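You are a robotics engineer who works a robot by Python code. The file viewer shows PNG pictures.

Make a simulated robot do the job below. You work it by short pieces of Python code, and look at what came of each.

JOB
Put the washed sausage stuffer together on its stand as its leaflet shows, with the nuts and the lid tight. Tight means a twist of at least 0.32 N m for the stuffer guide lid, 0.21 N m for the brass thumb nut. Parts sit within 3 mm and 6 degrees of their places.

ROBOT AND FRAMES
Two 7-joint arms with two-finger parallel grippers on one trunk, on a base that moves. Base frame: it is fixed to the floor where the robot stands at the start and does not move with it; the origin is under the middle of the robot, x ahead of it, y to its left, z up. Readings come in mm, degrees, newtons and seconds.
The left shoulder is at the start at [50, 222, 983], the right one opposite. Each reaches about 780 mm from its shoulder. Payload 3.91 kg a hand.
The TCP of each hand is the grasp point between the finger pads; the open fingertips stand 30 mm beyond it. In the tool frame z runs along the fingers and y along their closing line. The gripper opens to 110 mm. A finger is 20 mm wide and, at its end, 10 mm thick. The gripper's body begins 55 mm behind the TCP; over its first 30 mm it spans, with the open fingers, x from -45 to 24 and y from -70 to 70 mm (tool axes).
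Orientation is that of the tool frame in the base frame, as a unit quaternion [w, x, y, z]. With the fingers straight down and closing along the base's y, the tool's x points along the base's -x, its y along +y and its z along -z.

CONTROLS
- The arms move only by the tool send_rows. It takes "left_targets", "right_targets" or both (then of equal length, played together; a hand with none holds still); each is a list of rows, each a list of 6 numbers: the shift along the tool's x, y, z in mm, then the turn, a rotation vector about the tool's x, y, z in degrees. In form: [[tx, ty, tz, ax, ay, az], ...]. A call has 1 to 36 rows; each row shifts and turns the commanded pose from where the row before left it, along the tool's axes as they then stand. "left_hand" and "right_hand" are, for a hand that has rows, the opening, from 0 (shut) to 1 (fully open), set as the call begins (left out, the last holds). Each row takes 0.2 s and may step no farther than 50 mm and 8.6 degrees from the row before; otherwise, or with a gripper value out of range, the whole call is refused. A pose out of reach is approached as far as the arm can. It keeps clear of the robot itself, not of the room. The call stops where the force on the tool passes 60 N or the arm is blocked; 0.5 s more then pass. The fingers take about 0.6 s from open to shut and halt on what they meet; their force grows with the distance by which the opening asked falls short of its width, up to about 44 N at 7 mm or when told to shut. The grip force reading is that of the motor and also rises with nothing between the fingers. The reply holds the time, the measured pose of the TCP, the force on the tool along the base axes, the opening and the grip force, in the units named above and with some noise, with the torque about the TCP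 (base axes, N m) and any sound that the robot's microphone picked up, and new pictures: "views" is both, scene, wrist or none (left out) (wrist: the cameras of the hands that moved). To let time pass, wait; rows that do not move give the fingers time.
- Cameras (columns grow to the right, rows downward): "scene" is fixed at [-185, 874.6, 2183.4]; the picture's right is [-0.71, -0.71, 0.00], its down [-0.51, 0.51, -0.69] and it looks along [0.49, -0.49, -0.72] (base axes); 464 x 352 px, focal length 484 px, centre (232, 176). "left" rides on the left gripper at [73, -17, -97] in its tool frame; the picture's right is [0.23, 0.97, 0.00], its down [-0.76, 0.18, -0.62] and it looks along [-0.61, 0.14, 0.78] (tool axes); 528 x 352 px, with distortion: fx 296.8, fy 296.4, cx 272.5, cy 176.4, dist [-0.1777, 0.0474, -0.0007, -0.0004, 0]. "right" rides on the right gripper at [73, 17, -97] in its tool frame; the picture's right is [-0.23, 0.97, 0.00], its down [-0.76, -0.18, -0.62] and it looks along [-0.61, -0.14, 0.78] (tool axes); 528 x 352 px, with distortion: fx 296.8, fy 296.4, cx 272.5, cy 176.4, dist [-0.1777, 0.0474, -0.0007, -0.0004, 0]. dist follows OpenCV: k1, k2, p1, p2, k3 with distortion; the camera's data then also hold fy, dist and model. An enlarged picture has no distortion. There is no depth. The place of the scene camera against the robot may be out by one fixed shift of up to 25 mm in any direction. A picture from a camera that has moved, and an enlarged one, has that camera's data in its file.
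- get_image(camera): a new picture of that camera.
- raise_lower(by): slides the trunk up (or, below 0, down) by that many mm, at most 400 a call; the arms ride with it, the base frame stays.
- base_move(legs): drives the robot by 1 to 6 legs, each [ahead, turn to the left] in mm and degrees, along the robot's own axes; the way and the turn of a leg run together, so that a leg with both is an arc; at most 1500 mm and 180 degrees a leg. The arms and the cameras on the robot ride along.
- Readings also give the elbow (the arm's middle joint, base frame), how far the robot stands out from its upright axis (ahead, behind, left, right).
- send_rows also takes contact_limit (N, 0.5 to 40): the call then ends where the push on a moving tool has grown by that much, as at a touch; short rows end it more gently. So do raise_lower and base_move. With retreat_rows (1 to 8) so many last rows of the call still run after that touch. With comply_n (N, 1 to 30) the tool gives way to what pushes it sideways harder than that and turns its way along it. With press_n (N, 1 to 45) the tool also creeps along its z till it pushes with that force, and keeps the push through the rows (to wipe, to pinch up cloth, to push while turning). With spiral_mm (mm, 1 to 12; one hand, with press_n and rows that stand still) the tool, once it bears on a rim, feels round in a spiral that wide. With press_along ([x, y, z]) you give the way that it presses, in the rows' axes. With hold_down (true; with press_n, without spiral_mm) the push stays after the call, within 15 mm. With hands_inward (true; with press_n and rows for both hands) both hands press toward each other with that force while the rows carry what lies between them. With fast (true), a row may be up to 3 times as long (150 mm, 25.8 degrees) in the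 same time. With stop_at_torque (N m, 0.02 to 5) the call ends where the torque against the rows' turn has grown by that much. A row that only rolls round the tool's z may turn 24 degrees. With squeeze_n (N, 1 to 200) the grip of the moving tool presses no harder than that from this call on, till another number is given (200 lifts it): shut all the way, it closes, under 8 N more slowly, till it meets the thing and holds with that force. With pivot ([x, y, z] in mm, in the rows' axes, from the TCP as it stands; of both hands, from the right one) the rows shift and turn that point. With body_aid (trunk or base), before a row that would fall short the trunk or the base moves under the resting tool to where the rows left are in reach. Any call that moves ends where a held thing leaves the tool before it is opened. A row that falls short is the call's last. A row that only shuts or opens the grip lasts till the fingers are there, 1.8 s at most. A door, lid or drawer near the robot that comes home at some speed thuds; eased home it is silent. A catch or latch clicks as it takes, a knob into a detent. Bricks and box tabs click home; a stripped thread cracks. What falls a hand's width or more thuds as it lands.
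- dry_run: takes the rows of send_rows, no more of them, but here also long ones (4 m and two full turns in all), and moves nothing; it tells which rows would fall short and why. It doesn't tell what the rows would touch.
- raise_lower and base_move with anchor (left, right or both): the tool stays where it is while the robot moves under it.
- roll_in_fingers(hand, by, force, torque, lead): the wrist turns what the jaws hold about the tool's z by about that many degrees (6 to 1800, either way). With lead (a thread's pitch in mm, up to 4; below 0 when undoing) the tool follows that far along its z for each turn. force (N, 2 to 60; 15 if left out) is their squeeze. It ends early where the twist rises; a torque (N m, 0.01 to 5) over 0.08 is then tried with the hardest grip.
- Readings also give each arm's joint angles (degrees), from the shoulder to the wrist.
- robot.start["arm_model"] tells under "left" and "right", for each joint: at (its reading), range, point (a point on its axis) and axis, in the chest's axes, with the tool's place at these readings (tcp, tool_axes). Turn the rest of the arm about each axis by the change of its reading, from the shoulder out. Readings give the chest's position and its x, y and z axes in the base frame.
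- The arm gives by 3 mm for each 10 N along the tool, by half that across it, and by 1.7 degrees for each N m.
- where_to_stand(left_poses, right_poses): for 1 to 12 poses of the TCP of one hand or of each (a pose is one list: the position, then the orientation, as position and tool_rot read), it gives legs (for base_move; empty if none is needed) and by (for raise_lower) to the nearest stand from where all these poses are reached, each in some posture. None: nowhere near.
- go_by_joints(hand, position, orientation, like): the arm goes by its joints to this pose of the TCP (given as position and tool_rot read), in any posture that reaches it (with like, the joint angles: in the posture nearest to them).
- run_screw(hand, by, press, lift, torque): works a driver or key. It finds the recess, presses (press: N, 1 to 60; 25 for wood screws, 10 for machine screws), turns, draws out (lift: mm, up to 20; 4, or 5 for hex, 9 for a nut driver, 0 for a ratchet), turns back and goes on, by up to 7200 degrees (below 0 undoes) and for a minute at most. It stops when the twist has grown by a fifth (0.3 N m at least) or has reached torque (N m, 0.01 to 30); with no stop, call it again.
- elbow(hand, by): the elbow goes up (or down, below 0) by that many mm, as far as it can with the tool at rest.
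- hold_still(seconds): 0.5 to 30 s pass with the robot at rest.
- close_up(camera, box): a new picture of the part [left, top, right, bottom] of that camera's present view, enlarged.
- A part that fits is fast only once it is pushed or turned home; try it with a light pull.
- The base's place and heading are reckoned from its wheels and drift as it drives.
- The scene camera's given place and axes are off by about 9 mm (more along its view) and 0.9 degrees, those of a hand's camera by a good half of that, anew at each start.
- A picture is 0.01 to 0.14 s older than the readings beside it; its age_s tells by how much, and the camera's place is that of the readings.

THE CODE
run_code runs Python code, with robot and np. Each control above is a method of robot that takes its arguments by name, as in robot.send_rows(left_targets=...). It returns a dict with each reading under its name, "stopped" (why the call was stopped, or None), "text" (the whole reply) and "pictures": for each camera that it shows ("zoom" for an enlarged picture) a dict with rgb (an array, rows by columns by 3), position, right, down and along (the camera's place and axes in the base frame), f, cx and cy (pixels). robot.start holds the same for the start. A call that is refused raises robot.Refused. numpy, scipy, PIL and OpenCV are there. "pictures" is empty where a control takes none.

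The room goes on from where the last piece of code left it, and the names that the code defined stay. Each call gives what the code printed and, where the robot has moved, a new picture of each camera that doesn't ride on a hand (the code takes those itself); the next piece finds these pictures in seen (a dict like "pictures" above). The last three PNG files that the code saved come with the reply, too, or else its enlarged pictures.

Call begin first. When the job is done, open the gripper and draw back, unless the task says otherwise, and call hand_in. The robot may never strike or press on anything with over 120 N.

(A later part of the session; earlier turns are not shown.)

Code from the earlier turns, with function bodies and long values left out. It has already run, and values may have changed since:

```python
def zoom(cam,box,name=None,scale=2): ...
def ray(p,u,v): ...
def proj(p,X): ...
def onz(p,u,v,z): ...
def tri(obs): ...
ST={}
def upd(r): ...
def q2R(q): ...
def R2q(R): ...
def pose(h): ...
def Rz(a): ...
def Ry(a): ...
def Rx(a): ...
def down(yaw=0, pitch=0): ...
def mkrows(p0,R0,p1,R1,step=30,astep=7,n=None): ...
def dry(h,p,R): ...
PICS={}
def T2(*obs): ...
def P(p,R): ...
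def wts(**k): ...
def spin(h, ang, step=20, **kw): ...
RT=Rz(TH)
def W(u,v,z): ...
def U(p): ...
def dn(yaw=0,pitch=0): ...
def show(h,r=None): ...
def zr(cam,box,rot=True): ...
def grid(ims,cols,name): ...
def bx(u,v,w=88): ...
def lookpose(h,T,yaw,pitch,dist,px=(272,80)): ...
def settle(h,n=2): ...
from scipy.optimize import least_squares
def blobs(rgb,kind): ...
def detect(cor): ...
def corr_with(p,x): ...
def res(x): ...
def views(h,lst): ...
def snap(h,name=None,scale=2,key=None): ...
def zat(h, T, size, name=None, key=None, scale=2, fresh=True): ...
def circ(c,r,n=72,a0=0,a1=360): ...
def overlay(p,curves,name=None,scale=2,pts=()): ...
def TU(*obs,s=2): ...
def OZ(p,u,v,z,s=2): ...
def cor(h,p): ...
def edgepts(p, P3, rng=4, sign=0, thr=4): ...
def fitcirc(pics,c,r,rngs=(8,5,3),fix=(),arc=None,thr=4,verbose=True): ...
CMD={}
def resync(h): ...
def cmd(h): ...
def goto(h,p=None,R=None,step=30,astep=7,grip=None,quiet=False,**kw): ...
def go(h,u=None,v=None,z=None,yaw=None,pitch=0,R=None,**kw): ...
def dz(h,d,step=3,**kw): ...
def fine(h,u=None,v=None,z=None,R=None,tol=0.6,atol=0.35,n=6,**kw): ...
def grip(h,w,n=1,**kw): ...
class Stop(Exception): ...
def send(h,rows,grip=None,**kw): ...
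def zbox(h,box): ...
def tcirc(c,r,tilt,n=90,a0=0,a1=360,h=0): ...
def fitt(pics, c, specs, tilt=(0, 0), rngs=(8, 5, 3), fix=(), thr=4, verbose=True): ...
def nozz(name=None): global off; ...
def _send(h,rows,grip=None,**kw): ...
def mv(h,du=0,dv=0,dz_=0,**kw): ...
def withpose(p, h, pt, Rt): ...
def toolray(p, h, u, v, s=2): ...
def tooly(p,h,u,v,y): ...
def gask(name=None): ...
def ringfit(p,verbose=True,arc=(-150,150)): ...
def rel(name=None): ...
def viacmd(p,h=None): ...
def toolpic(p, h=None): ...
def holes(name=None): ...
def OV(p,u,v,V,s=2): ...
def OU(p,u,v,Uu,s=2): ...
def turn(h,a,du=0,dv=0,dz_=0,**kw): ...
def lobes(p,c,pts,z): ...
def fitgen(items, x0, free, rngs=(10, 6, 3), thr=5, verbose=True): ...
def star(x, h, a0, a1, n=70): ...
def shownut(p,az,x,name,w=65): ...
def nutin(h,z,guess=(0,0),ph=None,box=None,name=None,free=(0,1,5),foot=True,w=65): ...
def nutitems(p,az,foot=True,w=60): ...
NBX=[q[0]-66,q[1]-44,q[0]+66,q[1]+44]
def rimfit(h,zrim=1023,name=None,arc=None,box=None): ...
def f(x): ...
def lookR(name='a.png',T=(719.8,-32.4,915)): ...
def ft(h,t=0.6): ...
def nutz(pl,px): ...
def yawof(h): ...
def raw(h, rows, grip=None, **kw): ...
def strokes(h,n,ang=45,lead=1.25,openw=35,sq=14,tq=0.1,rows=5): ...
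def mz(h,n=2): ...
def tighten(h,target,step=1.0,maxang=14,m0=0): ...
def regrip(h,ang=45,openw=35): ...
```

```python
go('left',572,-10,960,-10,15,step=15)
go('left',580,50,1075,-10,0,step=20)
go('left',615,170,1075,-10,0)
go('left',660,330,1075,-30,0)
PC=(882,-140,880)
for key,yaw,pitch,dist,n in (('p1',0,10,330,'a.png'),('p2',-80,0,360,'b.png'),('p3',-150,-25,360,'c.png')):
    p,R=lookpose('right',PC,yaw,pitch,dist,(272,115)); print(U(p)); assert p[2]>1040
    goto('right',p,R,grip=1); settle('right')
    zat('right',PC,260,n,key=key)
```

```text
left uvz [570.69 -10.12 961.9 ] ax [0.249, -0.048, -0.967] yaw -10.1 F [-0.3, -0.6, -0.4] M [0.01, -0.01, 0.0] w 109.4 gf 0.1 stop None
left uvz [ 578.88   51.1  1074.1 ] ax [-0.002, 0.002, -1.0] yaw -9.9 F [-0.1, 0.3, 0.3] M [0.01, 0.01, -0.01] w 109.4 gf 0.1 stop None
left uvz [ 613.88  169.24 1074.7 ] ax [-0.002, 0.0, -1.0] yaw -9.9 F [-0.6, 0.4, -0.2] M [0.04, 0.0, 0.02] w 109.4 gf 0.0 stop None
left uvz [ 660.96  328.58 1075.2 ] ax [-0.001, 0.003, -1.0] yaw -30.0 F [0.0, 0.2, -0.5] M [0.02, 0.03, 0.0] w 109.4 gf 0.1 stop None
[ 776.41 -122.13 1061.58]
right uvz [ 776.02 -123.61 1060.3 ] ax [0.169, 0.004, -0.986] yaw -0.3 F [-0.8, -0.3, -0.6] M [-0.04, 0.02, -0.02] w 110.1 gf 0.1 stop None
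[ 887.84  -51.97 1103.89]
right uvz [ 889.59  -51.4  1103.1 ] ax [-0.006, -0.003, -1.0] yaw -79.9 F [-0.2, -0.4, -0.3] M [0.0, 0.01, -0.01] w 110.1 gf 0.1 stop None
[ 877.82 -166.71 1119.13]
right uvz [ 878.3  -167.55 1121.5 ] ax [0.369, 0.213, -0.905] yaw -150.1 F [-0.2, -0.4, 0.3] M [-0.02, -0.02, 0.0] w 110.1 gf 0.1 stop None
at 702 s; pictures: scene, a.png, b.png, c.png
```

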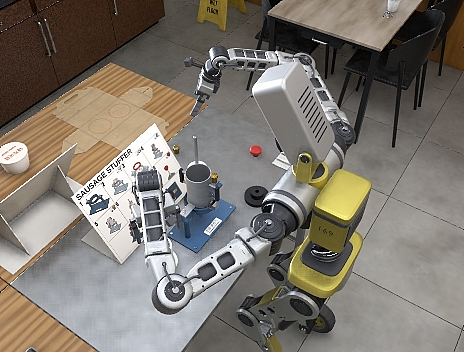

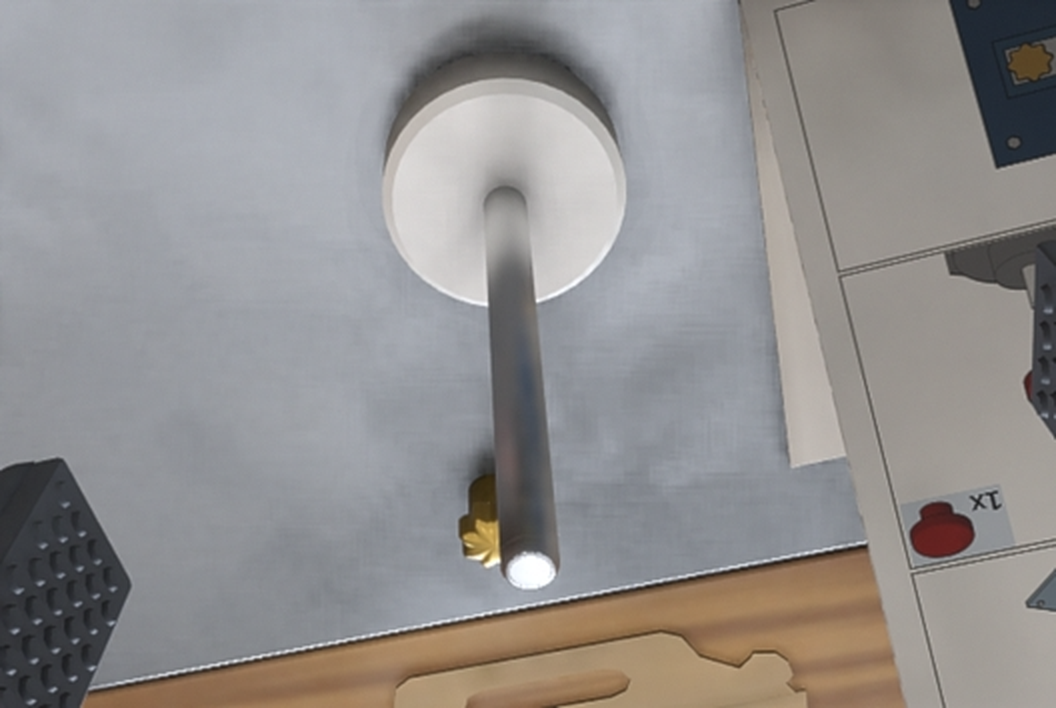

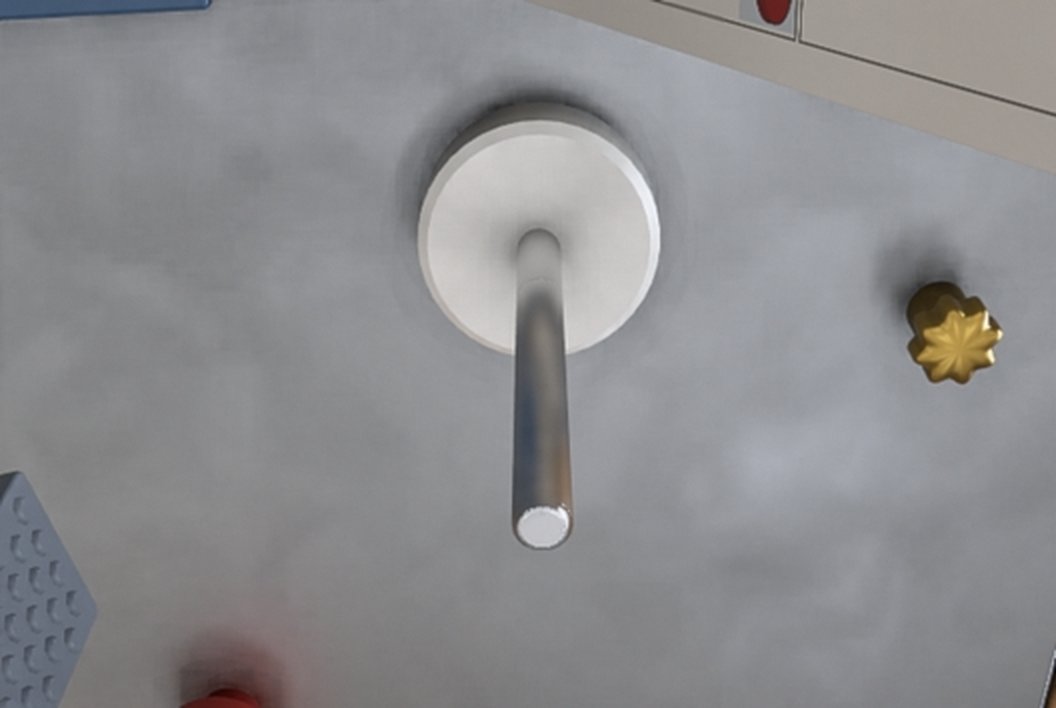

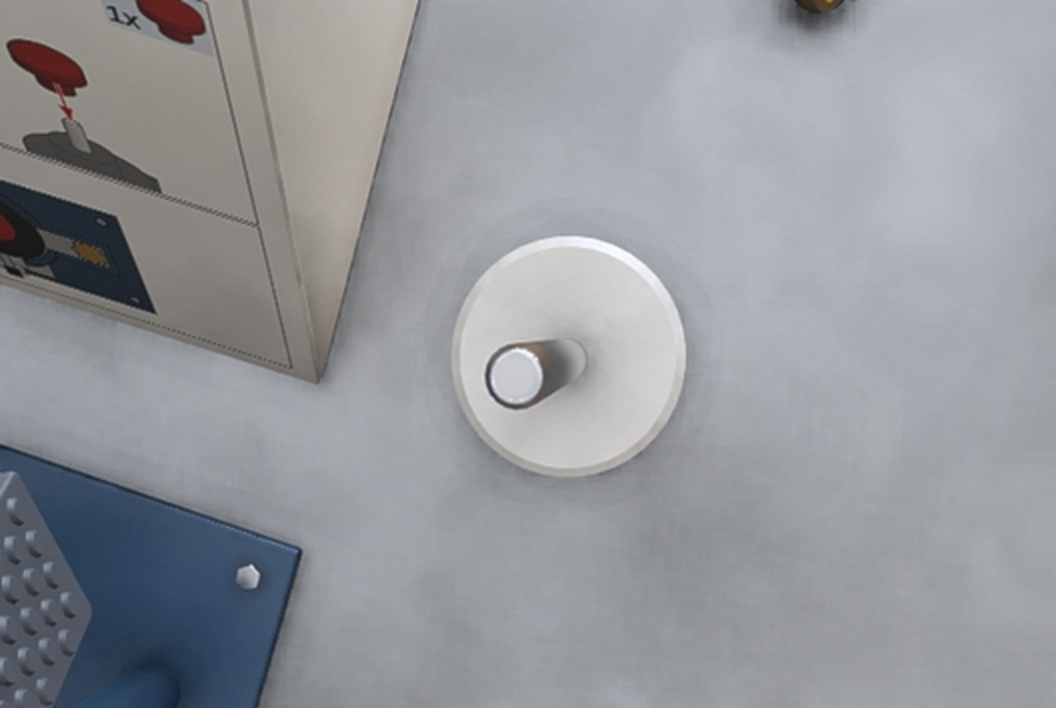

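```python
p1,p2,p3=PICS['p1'],PICS['p2'],PICS['p3']
pt,e=TU((p1,531,569),(p2,543,527),(p3,515,377)); print('rod top',pt,e)
pf=fitcirc([p1,p2,p3],(pt[0],pt[1],781),37,rngs=(4,2)); 
pf2=fitcirc([p3],(pf[0],pf[1],pf[2]-3),40,rngs=(3,2),fix='z')
print('rod dia',np.linalg.norm(OZ(p3,484,377,pt[2]-2)-OZ(p3,549,377,pt[2]-2)), 'piston', np.linalg.norm(OZ(p3,452,357,779)-OZ(p3,686,357,779)))
n2c=OZ(p2,959,349,792.7); print('nut2',n2c,TU((p1,486,543),(p2,959,349)))
print('lobes',lobes(p2,n2c,[(963,384),(934,381),(993,364),(1002,336)],791.5))
print('leaflet foot',OZ(p1,791,467,760),OZ(p3,320,383,760))
def tilted(head,yaw,pitch,back=16):
    R=dn(yaw,pitch); return W(*head)-back*R[:,2],R
for yaw,pitch in ((-150,-50),(-155,-45),(-160,-50)):
    p,R=tilted((n2c[0],n2c[1],786),yaw,pitch); print(U(p),U(p-190*R[:,2])); dry('right',p,R)
print(ST['chest position'])
```

```text
rod top [ 884.76 -143.19  949.12] [0.4, 0.2, 0.4]
circle [ 884.61 -143.42  782.39   39.08] n 217 med 0.31
circle [ 884.63 -142.75  779.39   39.47] n 90 med 0.2
rod dia 13.954772872739559 piston 78.88315573343336
nut2 [1022.39 -182.07  792.7 ] (array([1024.65, -185.79,  787.67]), [1.2, 1.2])
lobes [(14.1, 15.2), (13.5, 17.2), (14.3, 17.1), (14.3, 13.5)]
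leaflet foot [1043.67  -57.87  760.  ] [848.08 -59.99 760.  ]
[1011.78 -188.2   796.28] [ 885.73 -260.97  918.41]
every row is in reach
[1012.14 -186.85  797.31] [ 890.37 -243.63  931.66]
every row is in reach
[1010.87 -186.26  796.28] [ 874.1  -236.04  918.41]
every row is in reach
[310.7, 64.1, 1143.3]
at 702 s; pictures: scene
```

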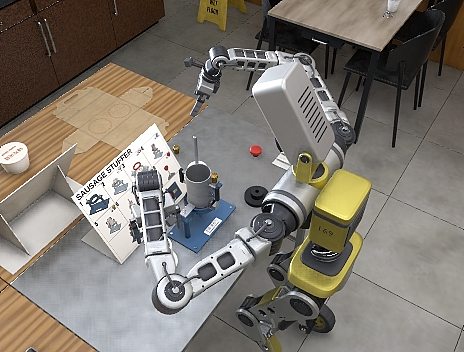

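```python
go('right',900,-240,1080,-141.5,-40,grip=46/110)
r=upd(robot.raise_lower(by=-45,anchor='both')); print(r['stopped'],r['chest position']); resync('left'); resync('right')
p,R=tilted((1022.5,-182.5,786),-141.5,-50); PG=U(p); RG=R
go('right',PG[0]-15,PG[1]-20,1000,R=RG,step=20)
go('right',PG[0],PG[1],850,R=RG,step=15,contact_limit=5); settle('right')
print(ST['right_joint angles'],U(ST['right_elbow']))
pn=zat('right',(1022.5,-182.5,780),70,'a.png'); snap('right','b.png')
```

```text
right uvz [ 901.85 -238.67 1078.6 ] ax [0.503, 0.396, -0.768] yaw -141.5 F [-0.2, 1.1, -0.5] M [0.03, -0.01, 0.0] w 46.0 gf 0.0 stop None
None [310.3, 63.1, 1101.0]
right uvz [ 996.43 -209.9  1001.8 ] ax [0.596, 0.483, -0.641] yaw -141.2 F [-1.2, -0.0, 0.3] M [-0.01, 0.0, -0.05] w 46.0 gf 0.0 stop None
right uvz [1010.94 -189.85  850.8 ] ax [0.597, 0.481, -0.642] yaw -141.4 F [0.1, -0.7, 0.0] M [0.0, 0.0, -0.01] w 46.0 gf 0.0 stop None
[72.2, 30.0, -79.9, 49.1, -75.4, 35.4, -35.3] [ 622.41 -354.27 1021.8 ]
at 714 s; pictures: scene, a.png, b.png
```

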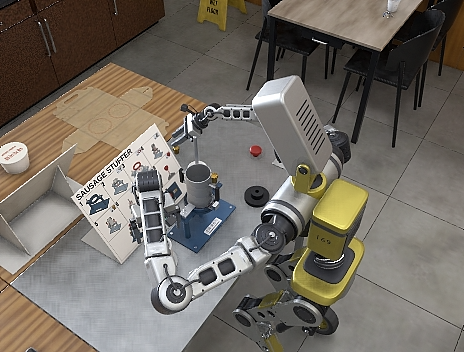

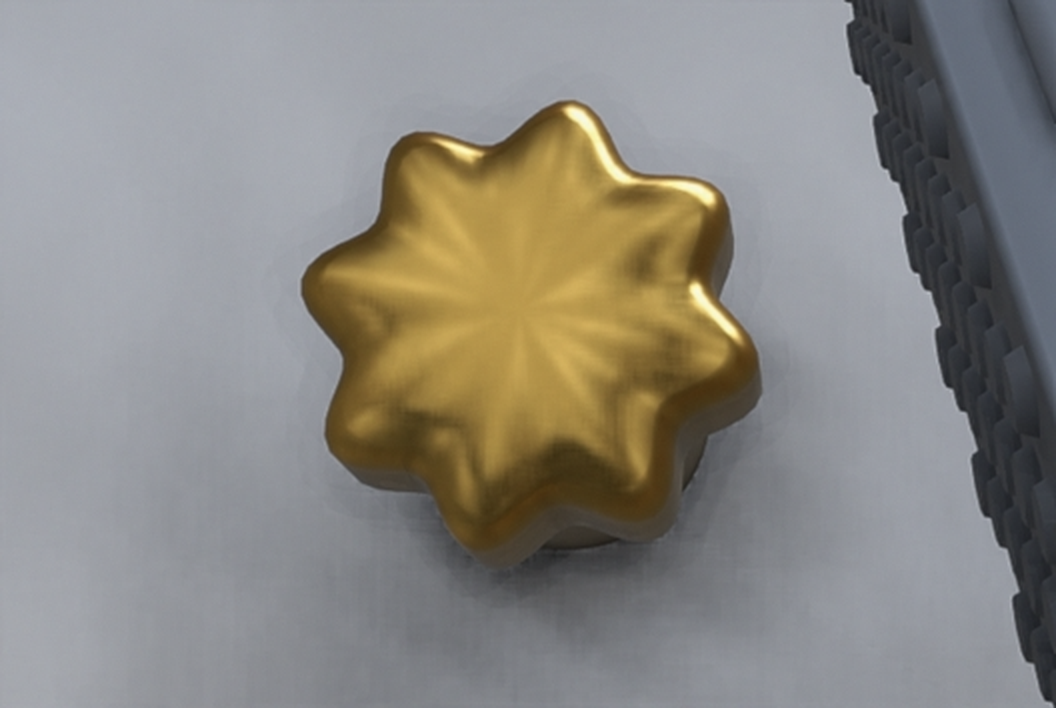

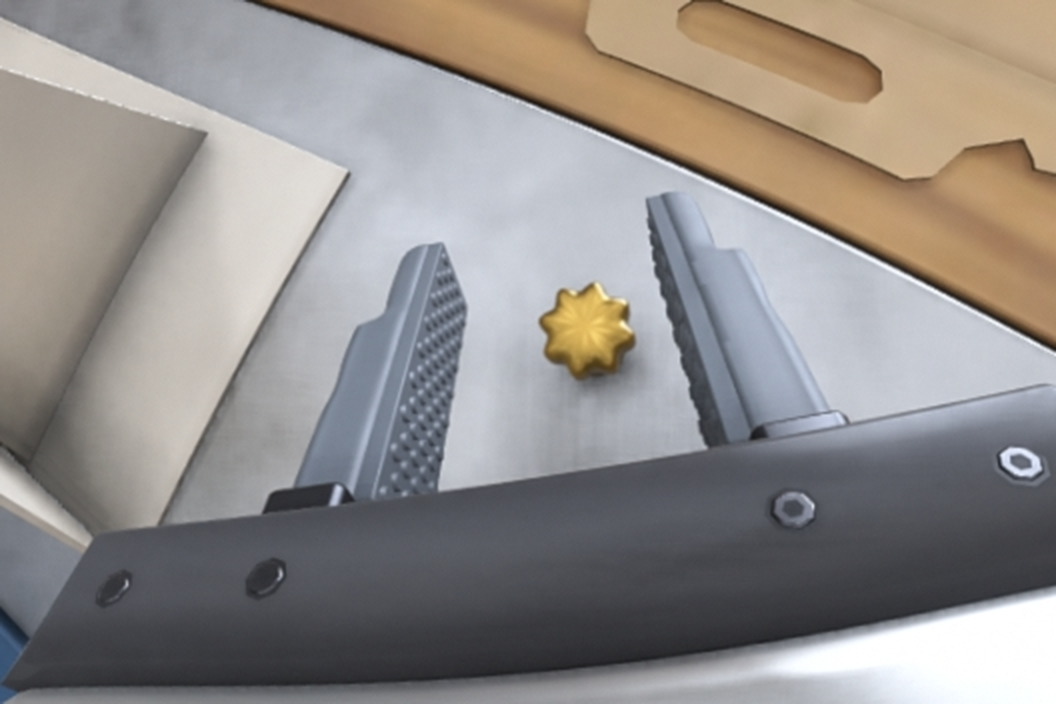

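```python
pc=viacmd(pn); c=OZ(pc,521,312,792.7); c2=OZ(pn,521,312,792.7); print(c,c2,lobes(pc,c,[(569,100),(409,135),(303,286),(720,190)],791.5))
c=(c+c2)/2
p,R=tilted((c[0],c[1],786),-141.5,-50); PG=U(p)
go('right',PG[0],PG[1],PG[2],R=R,step=5,contact_limit=4)
snap('right','a.png')
grip('right',0,n=4,squeeze_n=200)
dz('right',12,step=2)
snap('right','b.png')
```

```text
[1024.49 -183.52  792.7 ] [1023.23 -183.21  792.7 ] [(14.4, 17.3), (14.2, 15.4), (14.3, 19.6), (14.6, 16.2)]
right uvz [1015.32 -191.37  795.  ] ax [0.597, 0.481, -0.642] yaw -141.3 F [-0.4, 0.1, -0.6] M [0.02, -0.0, 0.02] w 46.0 gf 0.1 stop None
right uvz [1015.28 -191.06  794.9 ] ax [0.605, 0.472, -0.641] yaw -141.8 F [0.5, 0.1, 0.1] M [-0.03, -0.04, -0.01] w 25.9 gf 43.9 stop None
right uvz [1015.21 -190.43  805.4 ] ax [0.601, 0.474, -0.643] yaw -141.6 F [-1.2, 0.1, -1.0] M [-0.03, -0.0, 0.01] w 25.9 gf 44.3 stop None
at 719 s; pictures: scene, a.png, b.png
```

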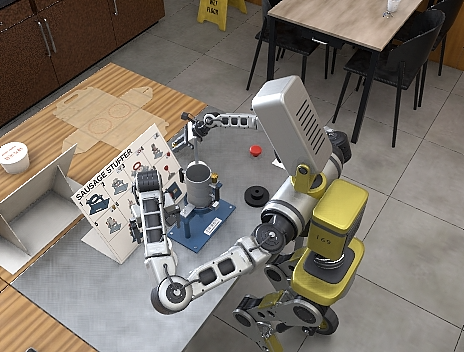

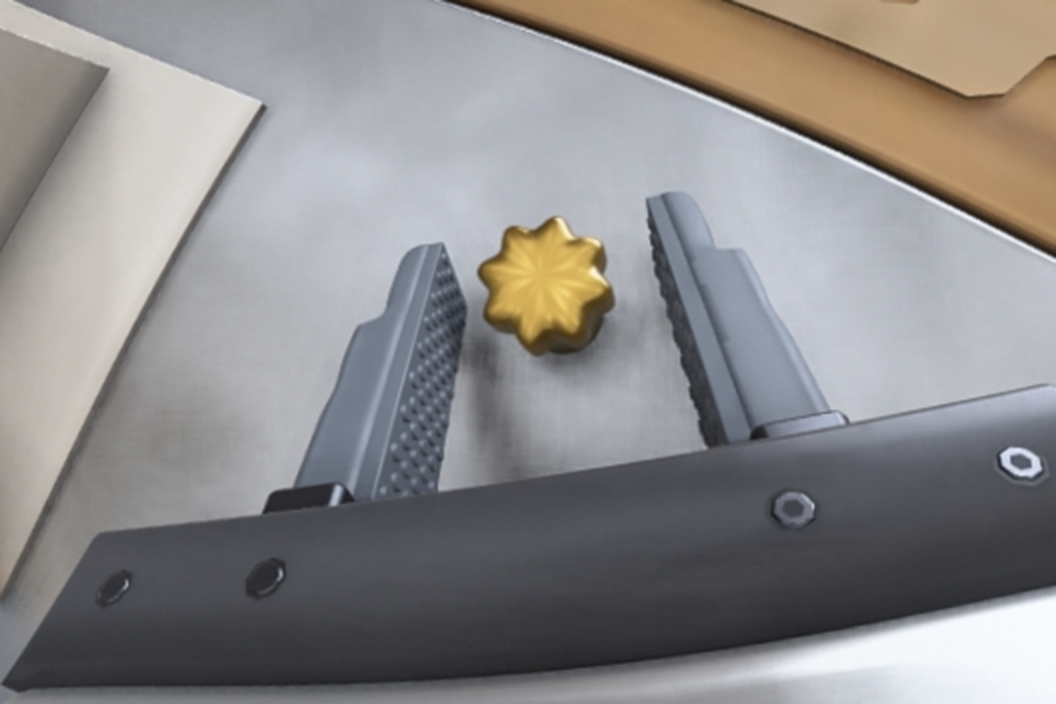

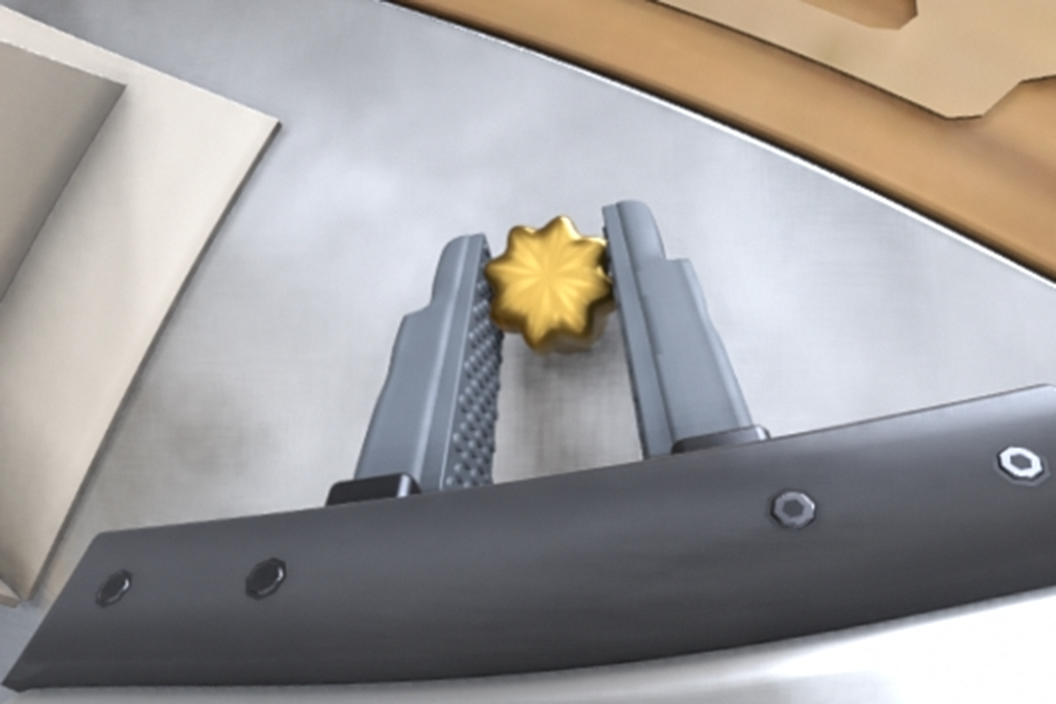

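```python
go('right',1005,-215,880,step=10)
go('right',960,-290,890,step=15)
go('right',790,-280,890,step=15)
go('right',760,-198,850,step=12)
go('right',760,-198,801,step=5,contact_limit=3)
r=dz('right',-10,step=0.6,contact_limit=2.5)
snap('right','a.png')
```

```text
right uvz [1004.47 -214.44  880.5 ] ax [0.601, 0.474, -0.643] yaw -141.6 F [0.3, 0.5, -1.2] M [0.0, -0.04, 0.0] w 25.9 gf 43.8 stop None
right uvz [ 959.7  -290.39  888.5 ] ax [0.601, 0.474, -0.643] yaw -141.6 F [0.0, -0.4, -0.9] M [-0.02, 0.01, 0.01] w 25.9 gf 44.2 stop None
right uvz [ 788.57 -277.73  888.4 ] ax [0.6, 0.475, -0.643] yaw -141.6 F [-0.2, -0.2, -1.8] M [-0.01, 0.0, 0.01] w 25.9 gf 44.0 stop None
right uvz [ 759.92 -197.27  848.9 ] ax [0.601, 0.474, -0.643] yaw -141.6 F [-0.4, -1.0, -1.4] M [-0.02, 0.0, -0.01] w 25.9 gf 44.2 stop None
right uvz [ 760.19 -197.43  800.6 ] ax [0.603, 0.475, -0.642] yaw -141.6 F [-0.1, 0.3, -0.8] M [0.02, 0.03, -0.02] w 25.9 gf 43.6 stop None
right uvz [ 759.66 -197.52  795.1 ] ax [0.603, 0.475, -0.642] yaw -141.6 F [0.7, -0.2, 0.7] M [0.02, 0.01, 0.03] w 25.9 gf 44.4 stop stopped in row 12 (right hand): the force on the tool changed by as much as was asked; the commanded pose now lies on the row's line, as far along as the tool got
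at 733 s; pictures: scene, a.png
```

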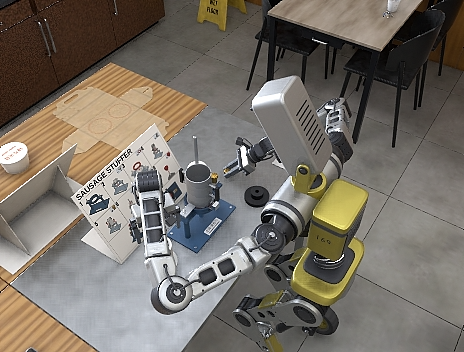

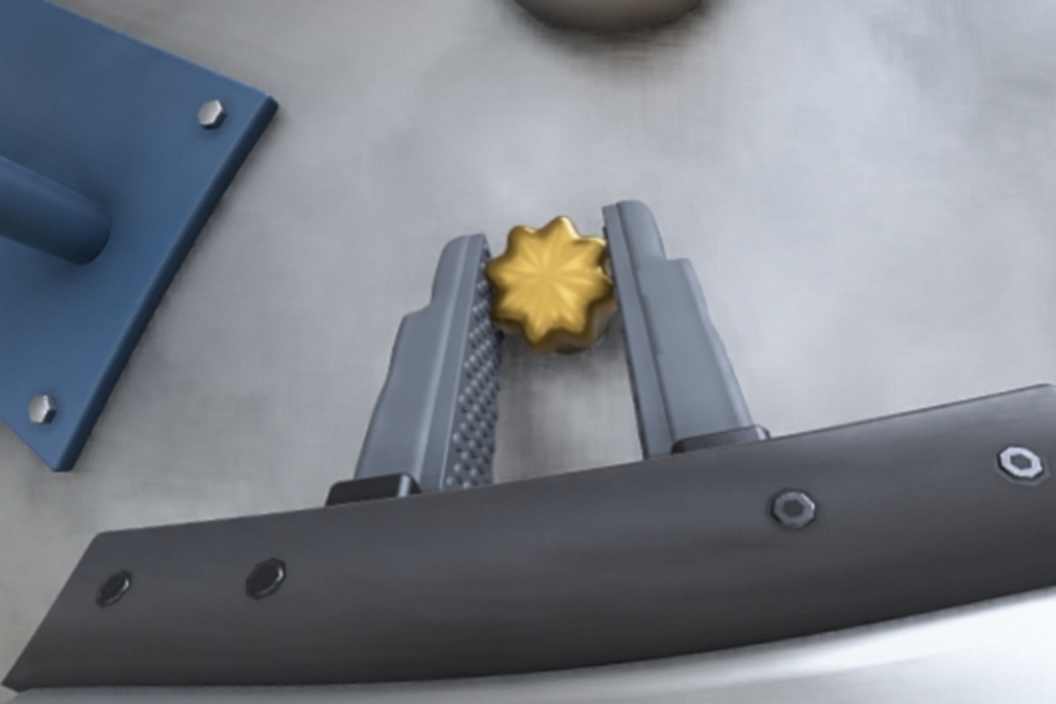

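```python
grip('right',44,n=3)
go('right',757,-200,880,step=10)
r=upd(robot.raise_lower(by=65,anchor='both')); print(r['stopped'],r['chest position']); resync('left'); resync('right')
go('right',769.3,-190,900,-96.5,0,step=10,astep=5)
go('right',769.3,-190,835,step=10); settle('right')
q=proj(toolpic(snap('right')),W(0,0,-50))[0]; NBF=[q[0]-60,q[1]-40,q[0]+60,q[1]+40]
x,p=nutin('right',792.3-835,ph=22.5,box=NBF,name='a.png')
```

```text
right uvz [ 759.56 -197.5   795.1 ] ax [0.603, 0.475, -0.642] yaw -141.6 F [0.4, -0.6, -0.6] M [0.03, -0.02, -0.04] w 44.0 gf 0.0 stop None
right uvz [ 756.74 -201.71  881.  ] ax [0.603, 0.475, -0.642] yaw -141.6 F [-0.1, 0.0, 0.7] M [0.01, -0.01, -0.01] w 44.0 gf 0.0 stop None
None [310.2, 63.3, 1163.4]
right uvz [ 770.52 -189.57  900.1 ] ax [-0.005, 0.004, -1.0] yaw -96.9 F [-0.1, 0.1, 0.8] M [0.01, 0.01, -0.04] w 44.0 gf 0.1 stop None
right uvz [ 769.5 -191.   835.3] ax [-0.005, 0.004, -1.0] yaw -96.9 F [-0.0, -1.2, -0.3] M [0.03, -0.01, 0.0] w 44.0 gf 0.1 stop None
nut in hand [ -0.53   0.64 -42.7    0.     0.    23.6 ] score 131
at 743 s; pictures: scene, a.png
```

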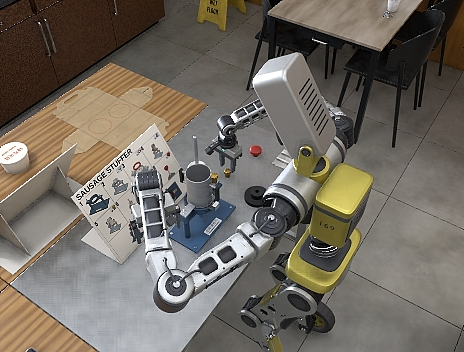

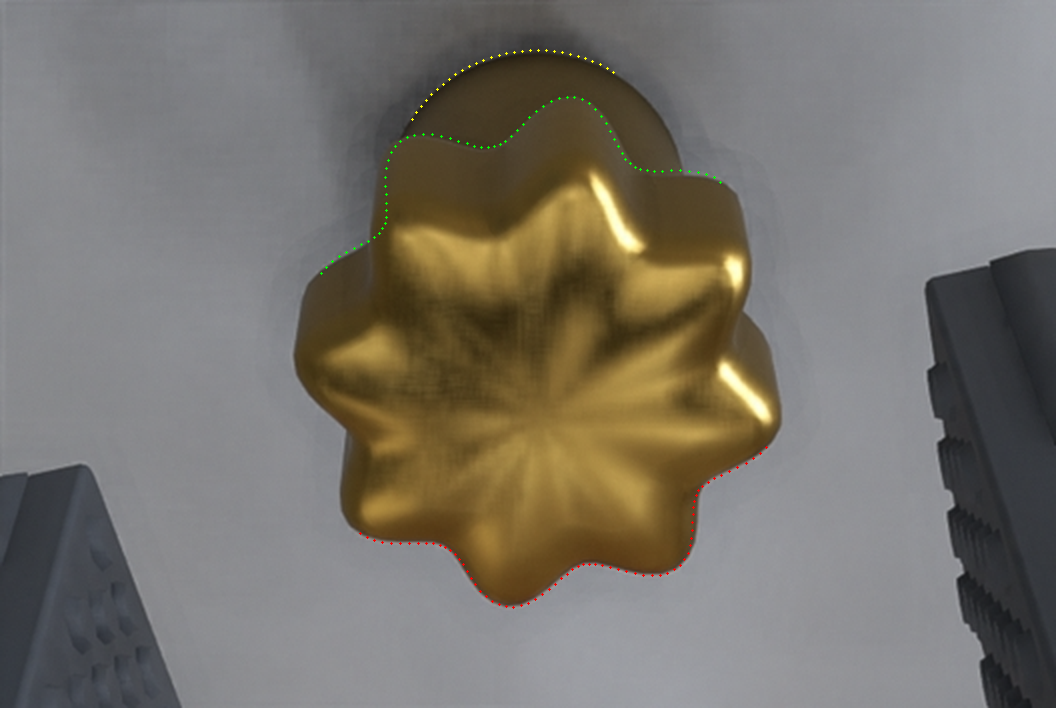

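```python
def tshift(h,tu,tv,dzz=0,**kw):
    # shift given in the hand's own level frame (u=-x_tool, v=y_tool)
    p,R=cmd(h); return goto(h,p+R@np.array([-tu,tv,0])+[0,0,dzz],**kw)
p,R=cmd('right'); CMD['right'][1]=dn(yawof('right')) if False else R
tshift('right',-0.1,0.5,-27,step=4,contact_limit=4)
x,p=nutin('right',-16.5,ph=22.5,box=NBX)
grip('right',0,n=4,squeeze_n=200)
dz('right',10,step=2)
x,p=nutin('right',-16.5,ph=22.5,box=NBX,name='b.png')
go('right',750,-170,1100,-120,step=15)
go('right',730,-40,1100,-190,step=20)
go('right',720.9,139.6,1100,-242,step=15)
go('left',725,330,1000,-90,25)
go('left',730,290,945,-90,45); settle('left')
go('right',720.9,139.6,1000,-242,step=10,contact_limit=5)
go('right',720.9,139.6,971,step=3,contact_limit=3); settle('right')
print(ST['right_joint angles'],U(ST['right_elbow']))
def lookL(name='a.png',T=(720.9,139.6,915)): return zat('left',T,70,name)
pl=lookL('a.png'); snap('right','c.png')
```

```text
right uvz [ 770.92 -190.07  807.5 ] ax [-0.002, 0.003, -1.0] yaw -96.9 F [-0.2, 0.1, -0.2] M [-0.02, 0.01, 0.01] w 44.0 gf 0.1 stop None
nut in hand [  0.49  -0.9  -16.5    0.     0.    23.37] score 113
right uvz [ 770.57 -189.79  807.4 ] ax [0.004, -0.002, -1.0] yaw -96.5 F [1.1, -1.0, 0.7] M [0.04, -0.02, 0.03] w 25.9 gf 43.8 stop None
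right uvz [ 770.34 -191.38  817.8 ] ax [0.002, -0.003, -1.0] yaw -96.5 F [-0.2, 0.6, -1.1] M [0.02, -0.02, 0.01] w 25.9 gf 43.9 stop None
nut in hand [  0.59   0.11 -16.5    0.     0.    22.86] score 91
right uvz [ 750.6  -169.48 1097.3 ] ax [-0.001, -0.003, -1.0] yaw -119.9 F [-0.1, -0.1, -0.9] M [0.0, 0.01, 0.01] w 25.9 gf 44.0 stop None
right uvz [ 729.45  -40.42 1100.  ] ax [0.007, 0.003, -1.0] yaw 169.9 F [-0.6, -0.1, -1.6] M [0.01, 0.03, -0.01] w 25.9 gf 44.2 stop None
right uvz [ 721.63  139.27 1096.7 ] ax [0.001, 0.002, -1.0] yaw 118.0 F [0.1, 0.6, -0.6] M [-0.0, -0.02, 0.01] w 25.9 gf 44.0 stop None
left uvz [ 723.49  329.1  1002.7 ] ax [0.001, -0.423, -0.906] yaw -90.1 F [-0.3, -0.1, 0.5] M [0.01, -0.0, 0.01] w 109.4 gf 0.1 stop None
left uvz [727.69 290.53 947.3 ] ax [0.004, -0.707, -0.707] yaw -89.5 F [1.2, -0.0, -0.1] M [0.04, 0.01, -0.03] w 109.4 gf 0.0 stop None
right uvz [719.05 140.12 999.  ] ax [0.001, 0.004, -1.0] yaw 118.0 F [-0.2, 0.4, -1.2] M [-0.01, 0.02, 0.01] w 25.9 gf 44.0 stop None
right uvz [720.24 139.97 970.  ] ax [0.001, 0.004, -1.0] yaw 118.0 F [-0.3, 0.1, -0.6] M [0.03, 0.01, -0.01] w 25.9 gf 44.3 stop None
[101.8, -13.3, -105.4, 68.9, -72.5, 77.5, 141.0] [ 648.01 -134.87 1216.5 ]
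at 768 s; pictures: scene, b.png, a.png, c.png
```

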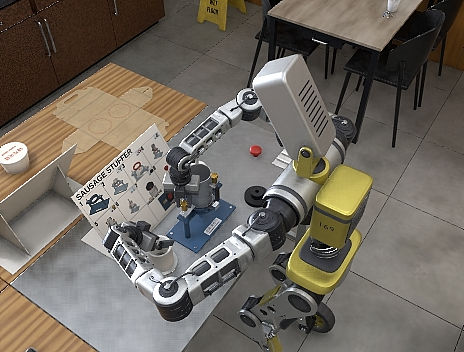

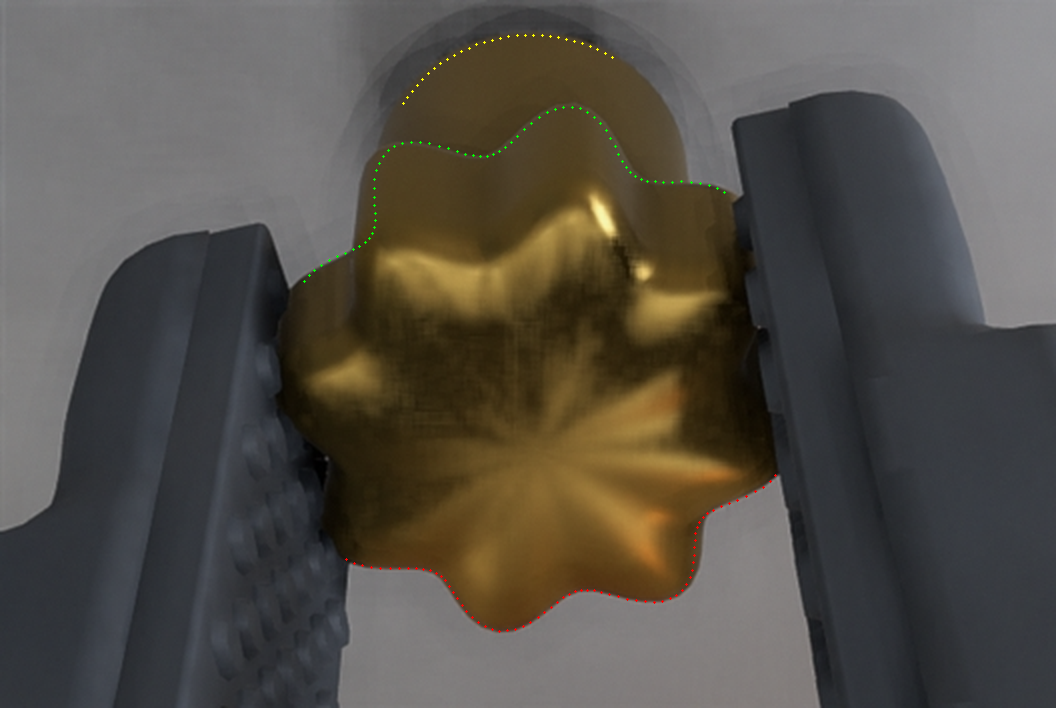

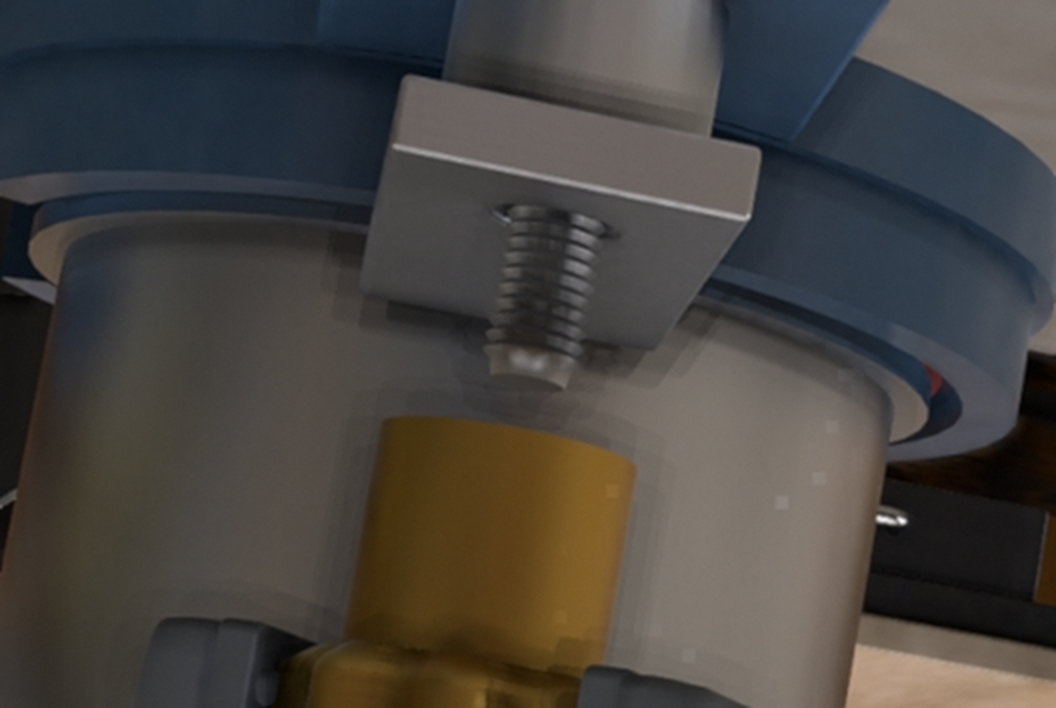

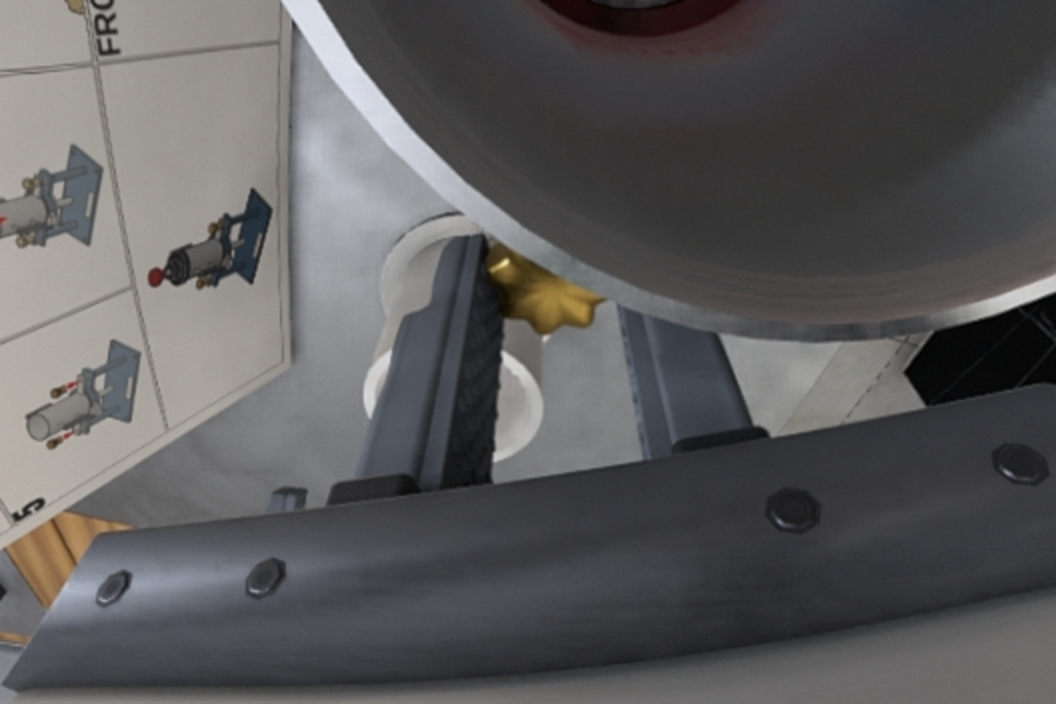

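```python
print('tip',OV(pl,527,381,139.6),'nut',(OV(pl,383,423,139.6)+OV(pl,635,466,139.6))/2,'stud base',OV(pl,555,225,139.6))
pc=viacmd(ST['pic_right'])
ino=[(317,2),(370,83),(450,167),(520,224),(620,282),(720,311),(820,322),(930,314),(1052,279)]
out=[(283,2),(340,85),(420,176),(490,241),(600,295),(720,333),(820,342),(930,332),(1052,299)]
def f(x):
    o=[]
    for pts,r in((ino,41.5),(out,43.4)):
        for u,v in pts: o.append(np.linalg.norm((OZ(pc,u,v,x[2])-x)[:2])-r)
    return o
s_=least_squares(f,[720.3,53.6,1023]); print(s_.x,np.round(s_.fun,1),U(cmd('right')[0]))
print(robot.dry_run(right_targets=[[0,0,12,0,0,0]]+[[0,0,0,0,0,10]]*5)['text'])
print([l for l in ST['last']['text'].split('\n') if 'allow' in l])
```

```text
tip [720.32 139.6  916.6 ] nut [719.85 139.6  921.88] stud base [720.34 139.6  903.75]
[ 720.35   53.7  1025.93] [-0.1  0.1 -0.   0.   0.2 -0.1 -0.3 -0.2 -0.1 -0.2 -0.2  0.   0.6  0.   0.  -0.1 -0.1  0.4] [720.83 139.64 970.9 ]
right hand would fall short: row 6 (row 6: joint 2, 7 at its end (1 is at the shoulder); short by 0.0 mm and 8.0 degrees; another posture of the arm reaches the last pose; with body_aid the robot looks for a place from which the rows are in reach)
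["right joints allow a turn about the tool's z of: [30.0, -310.0]"]
at 768 s; pictures: scene
```

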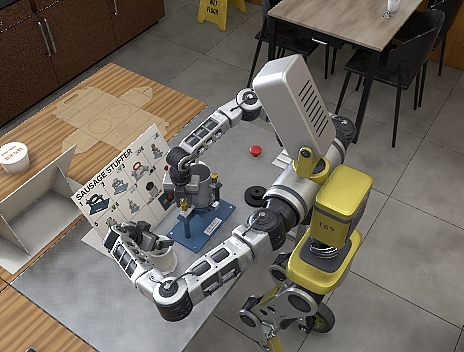

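```python
mv('right',0.4,0,-3)
r=dz('right',-12,step=0.6,contact_limit=3.5)
print(ft('right'))
pl=lookL()
```

```text
right uvz [720.71 139.26 966.8 ] ax [0.001, 0.004, -1.0] yaw 118.0 F [-0.1, 0.0, -1.2] M [-0.02, 0.0, 0.02] w 25.9 gf 43.7 stop None
right uvz [721.58 140.51 956.7 ] ax [0.001, 0.004, -1.0] yaw 118.0 F [-0.0, 0.4, 2.5] M [-0.05, 0.0, 0.01] w 25.9 gf 44.1 stop None
(array([-0.04,  0.31,  2.6 ]), array([-0.05,  0.02,  0.01]))
at 774 s; pictures: scene, a.png
```

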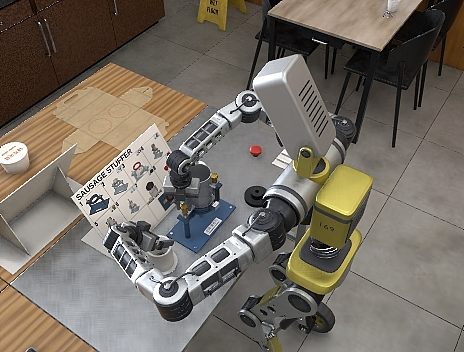

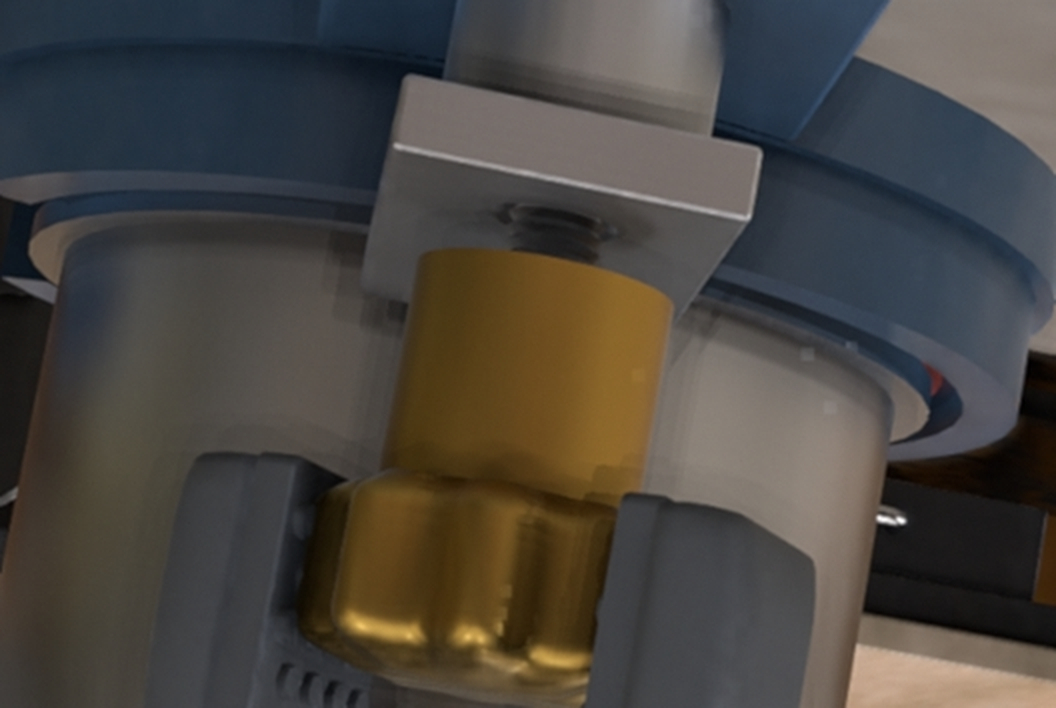

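```python
r=raw('right',[[0,0,1.25*4/360,0,0,4]]*7,stop_at_torque=0.15); show('right')
raw('right',[[0,0,-0.7,0,0,0]]*3); print('pull',ft('right'))
pl=lookL('a.png')
raw('right',[[0,0,0.7,0,0,0]]*2); print(ft('right'))
raw('right',[[0]*6],grip=40/110.)
NUTL_YAW=yawof('right'); NUTL_P=U(cmd('right')[0]); print(NUTL_YAW,NUTL_P)
go('right',z=1000,step=6,contact_limit=5)
go('right',z=1100,step=15)
go('right',720,-230,1130,-230,step=25)
print(ST['right_joint angles'])
```

```text
right uvz [721.58 140.51 956.6 ] ax [0.002, 0.001, -1.0] yaw 90.1 F [0.1, -0.1, 3.0] M [-0.02, 0.0, 0.04] w 25.9 gf 44.1 stop None
pull (array([-0.43, -0.11, -1.8 ]), array([ 0.02, -0.02, -0.01]))
(array([ 0.65,  0.17, -0.8 ]), array([-0.02,  0.  , -0.03]))
90.0000000000001 [721.22 139.68 956.48]
right uvz [721.11 140.2  998.7 ] ax [0.004, 0.001, -1.0] yaw 90.0 F [0.7, -0.5, -0.5] M [-0.04, -0.0, -0.02] w 40.2 gf 0.0 stop None
right uvz [ 721.48  141.96 1099.2 ] ax [0.002, 0.001, -1.0] yaw 90.0 F [-0.8, 0.2, 0.1] M [0.0, 0.0, 0.0] w 40.2 gf 0.0 stop None
right uvz [ 719.67 -231.97 1129.7 ] ax [0.007, 0.003, -1.0] yaw 130.2 F [-0.2, 0.6, -0.3] M [-0.04, 0.02, 0.02] w 40.2 gf 0.0 stop None
[116.6, 53.4, -93.3, 106.1, -69.6, 102.4, 104.6]
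at 786 s; pictures: scene, a.png
```

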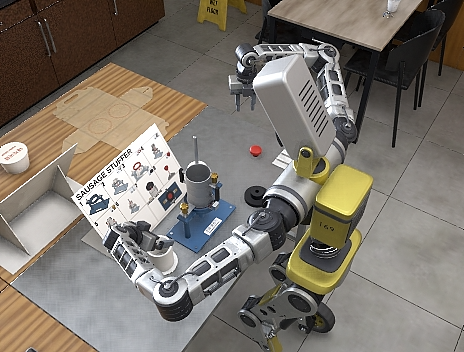

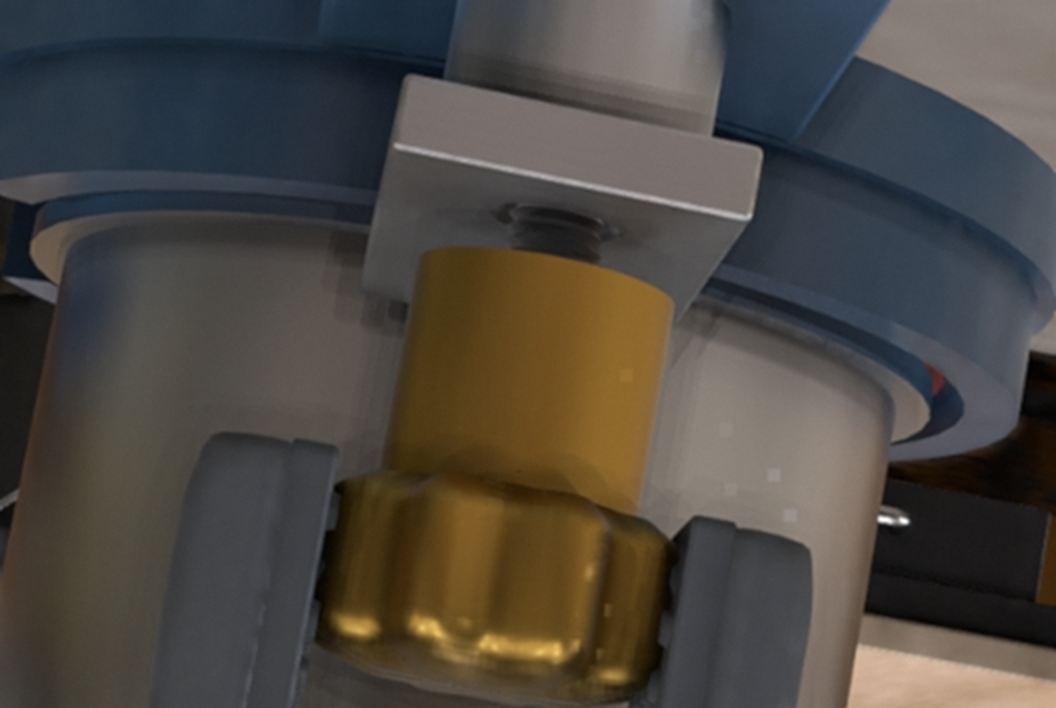

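```python
go('right',770,-330,1160,-230,step=25)
j=ST['right_joint angles']; like=j[:4]+[j[4]+180,-j[5],j[6]-180]; print(j,like)
p,R=cmd('right')
r=upd(robot.go_by_joints(hand='right',position=[float(a) for a in p],orientation=R2q(R),like=[float(a) for a in like]))
print(r['stopped'],r['right_joint angles'],[l for l in r['text'].split('\n') if 'allow' in l]); resync('right'); show('right')
dry('right',W(721.2,139.7,1100),dn(90))
```

```text
right uvz [ 767.88 -330.82 1158.5 ] ax [0.004, 0.002, -1.0] yaw 130.1 F [0.3, 1.0, -0.4] M [-0.03, -0.04, -0.03] w 40.2 gf 0.0 stop None
[118.9, 56.1, -95.4, 86.0, -74.6, 109.3, 82.0] [118.9, 56.1, -95.4, 86.0, 105.4, -109.3, -98.0]
None [122.0, 55.6, -100.0, 85.7, 107.1, -107.6, -98.3] []
right uvz [ 769.53 -330.24 1160.8 ] ax [0.002, 0.003, -1.0] yaw 129.8 F [0.3, -0.2, 0.3] M [-0.02, 0.01, -0.01] w 40.2 gf 0.0 stop None
every row is in reach
at 794 s; pictures: scene
```

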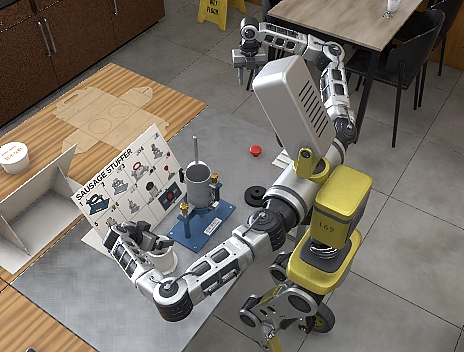

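```python
go('right',730,-100,1120,100,step=25)
go('right',721.2,139.7,1100,90,step=20)
go('right',721.2,139.7,1000,90,step=12,contact_limit=5)
go('right',721.2,139.7,956.5,90,step=4,contact_limit=3)
print(ST['right_joint angles'],U(ST['right_elbow']),[l for l in ST['last']['text'].split('\n') if 'allow' in l])
raw('right',[[0]*6]*2,grip=0,squeeze_n=14); print(ST['right_grip_width'],ft('right'))
r=raw('right',[[0,0,1.25*4.5/360,0,0,4.5]]*5,stop_at_torque=0.1); show('right')
strokes('right',4)
pl=lookL('a.png')
```

```text
right uvz [ 730.11 -100.84 1116.2 ] ax [-0.004, -0.004, -1.0] yaw 100.1 F [0.7, -0.5, -1.6] M [-0.03, 0.02, 0.0] w 40.2 gf 0.1 stop None
right uvz [ 721.57  138.98 1098.9 ] ax [0.0, 0.0, -1.0] yaw 90.0 F [0.4, 0.3, -0.8] M [-0.02, 0.0, 0.0] w 40.2 gf 0.0 stop None
right uvz [719.57 138.68 997.9 ] ax [0.0, 0.0, -1.0] yaw 90.0 F [0.1, -0.5, 0.9] M [0.0, 0.0, -0.01] w 40.2 gf 0.1 stop None
right uvz [718.9  140.86 956.8 ] ax [0.0, 0.0, -1.0] yaw 90.0 F [-0.0, -0.7, -0.3] M [-0.01, -0.01, 0.01] w 40.2 gf 0.1 stop None
[102.9, -14.3, -108.9, 68.9, 110.4, -74.6, -11.5] [ 649.3  -131.66 1218.  ] ["right joints allow a turn about the tool's z of: [180.0, -160.0]"]
26.8 (array([4.86, 1.74, 0.4 ]), array([ 0.02, -0.01,  0.01]))
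right uvz [721.49 141.04 956.9 ] ax [0.001, -0.002, -1.0] yaw 67.6 F [2.8, -1.1, 0.5] M [0.05, -0.05, 0.01] w 26.8 gf 12.8 stop None
0 w 26.3 26.7 F [ 2.7 -0.7  0. ] Mz -0.02 z 956.8 yaw 67.5 
1 w 26.7 26.7 F [ 2.  -0.   2.7] Mz 0.05 z 957.5 yaw 67.5 
2 w 26.5 26.5 F [ 3.1  2.2 -0.7] Mz 0.02 z 955.9 yaw 67.5 
3 w 26.4 26.4 F [ 2.1  1.2 -0.3] Mz 0.02 z 956.5 yaw 67.5
at 828 s; pictures: scene, a.png
```

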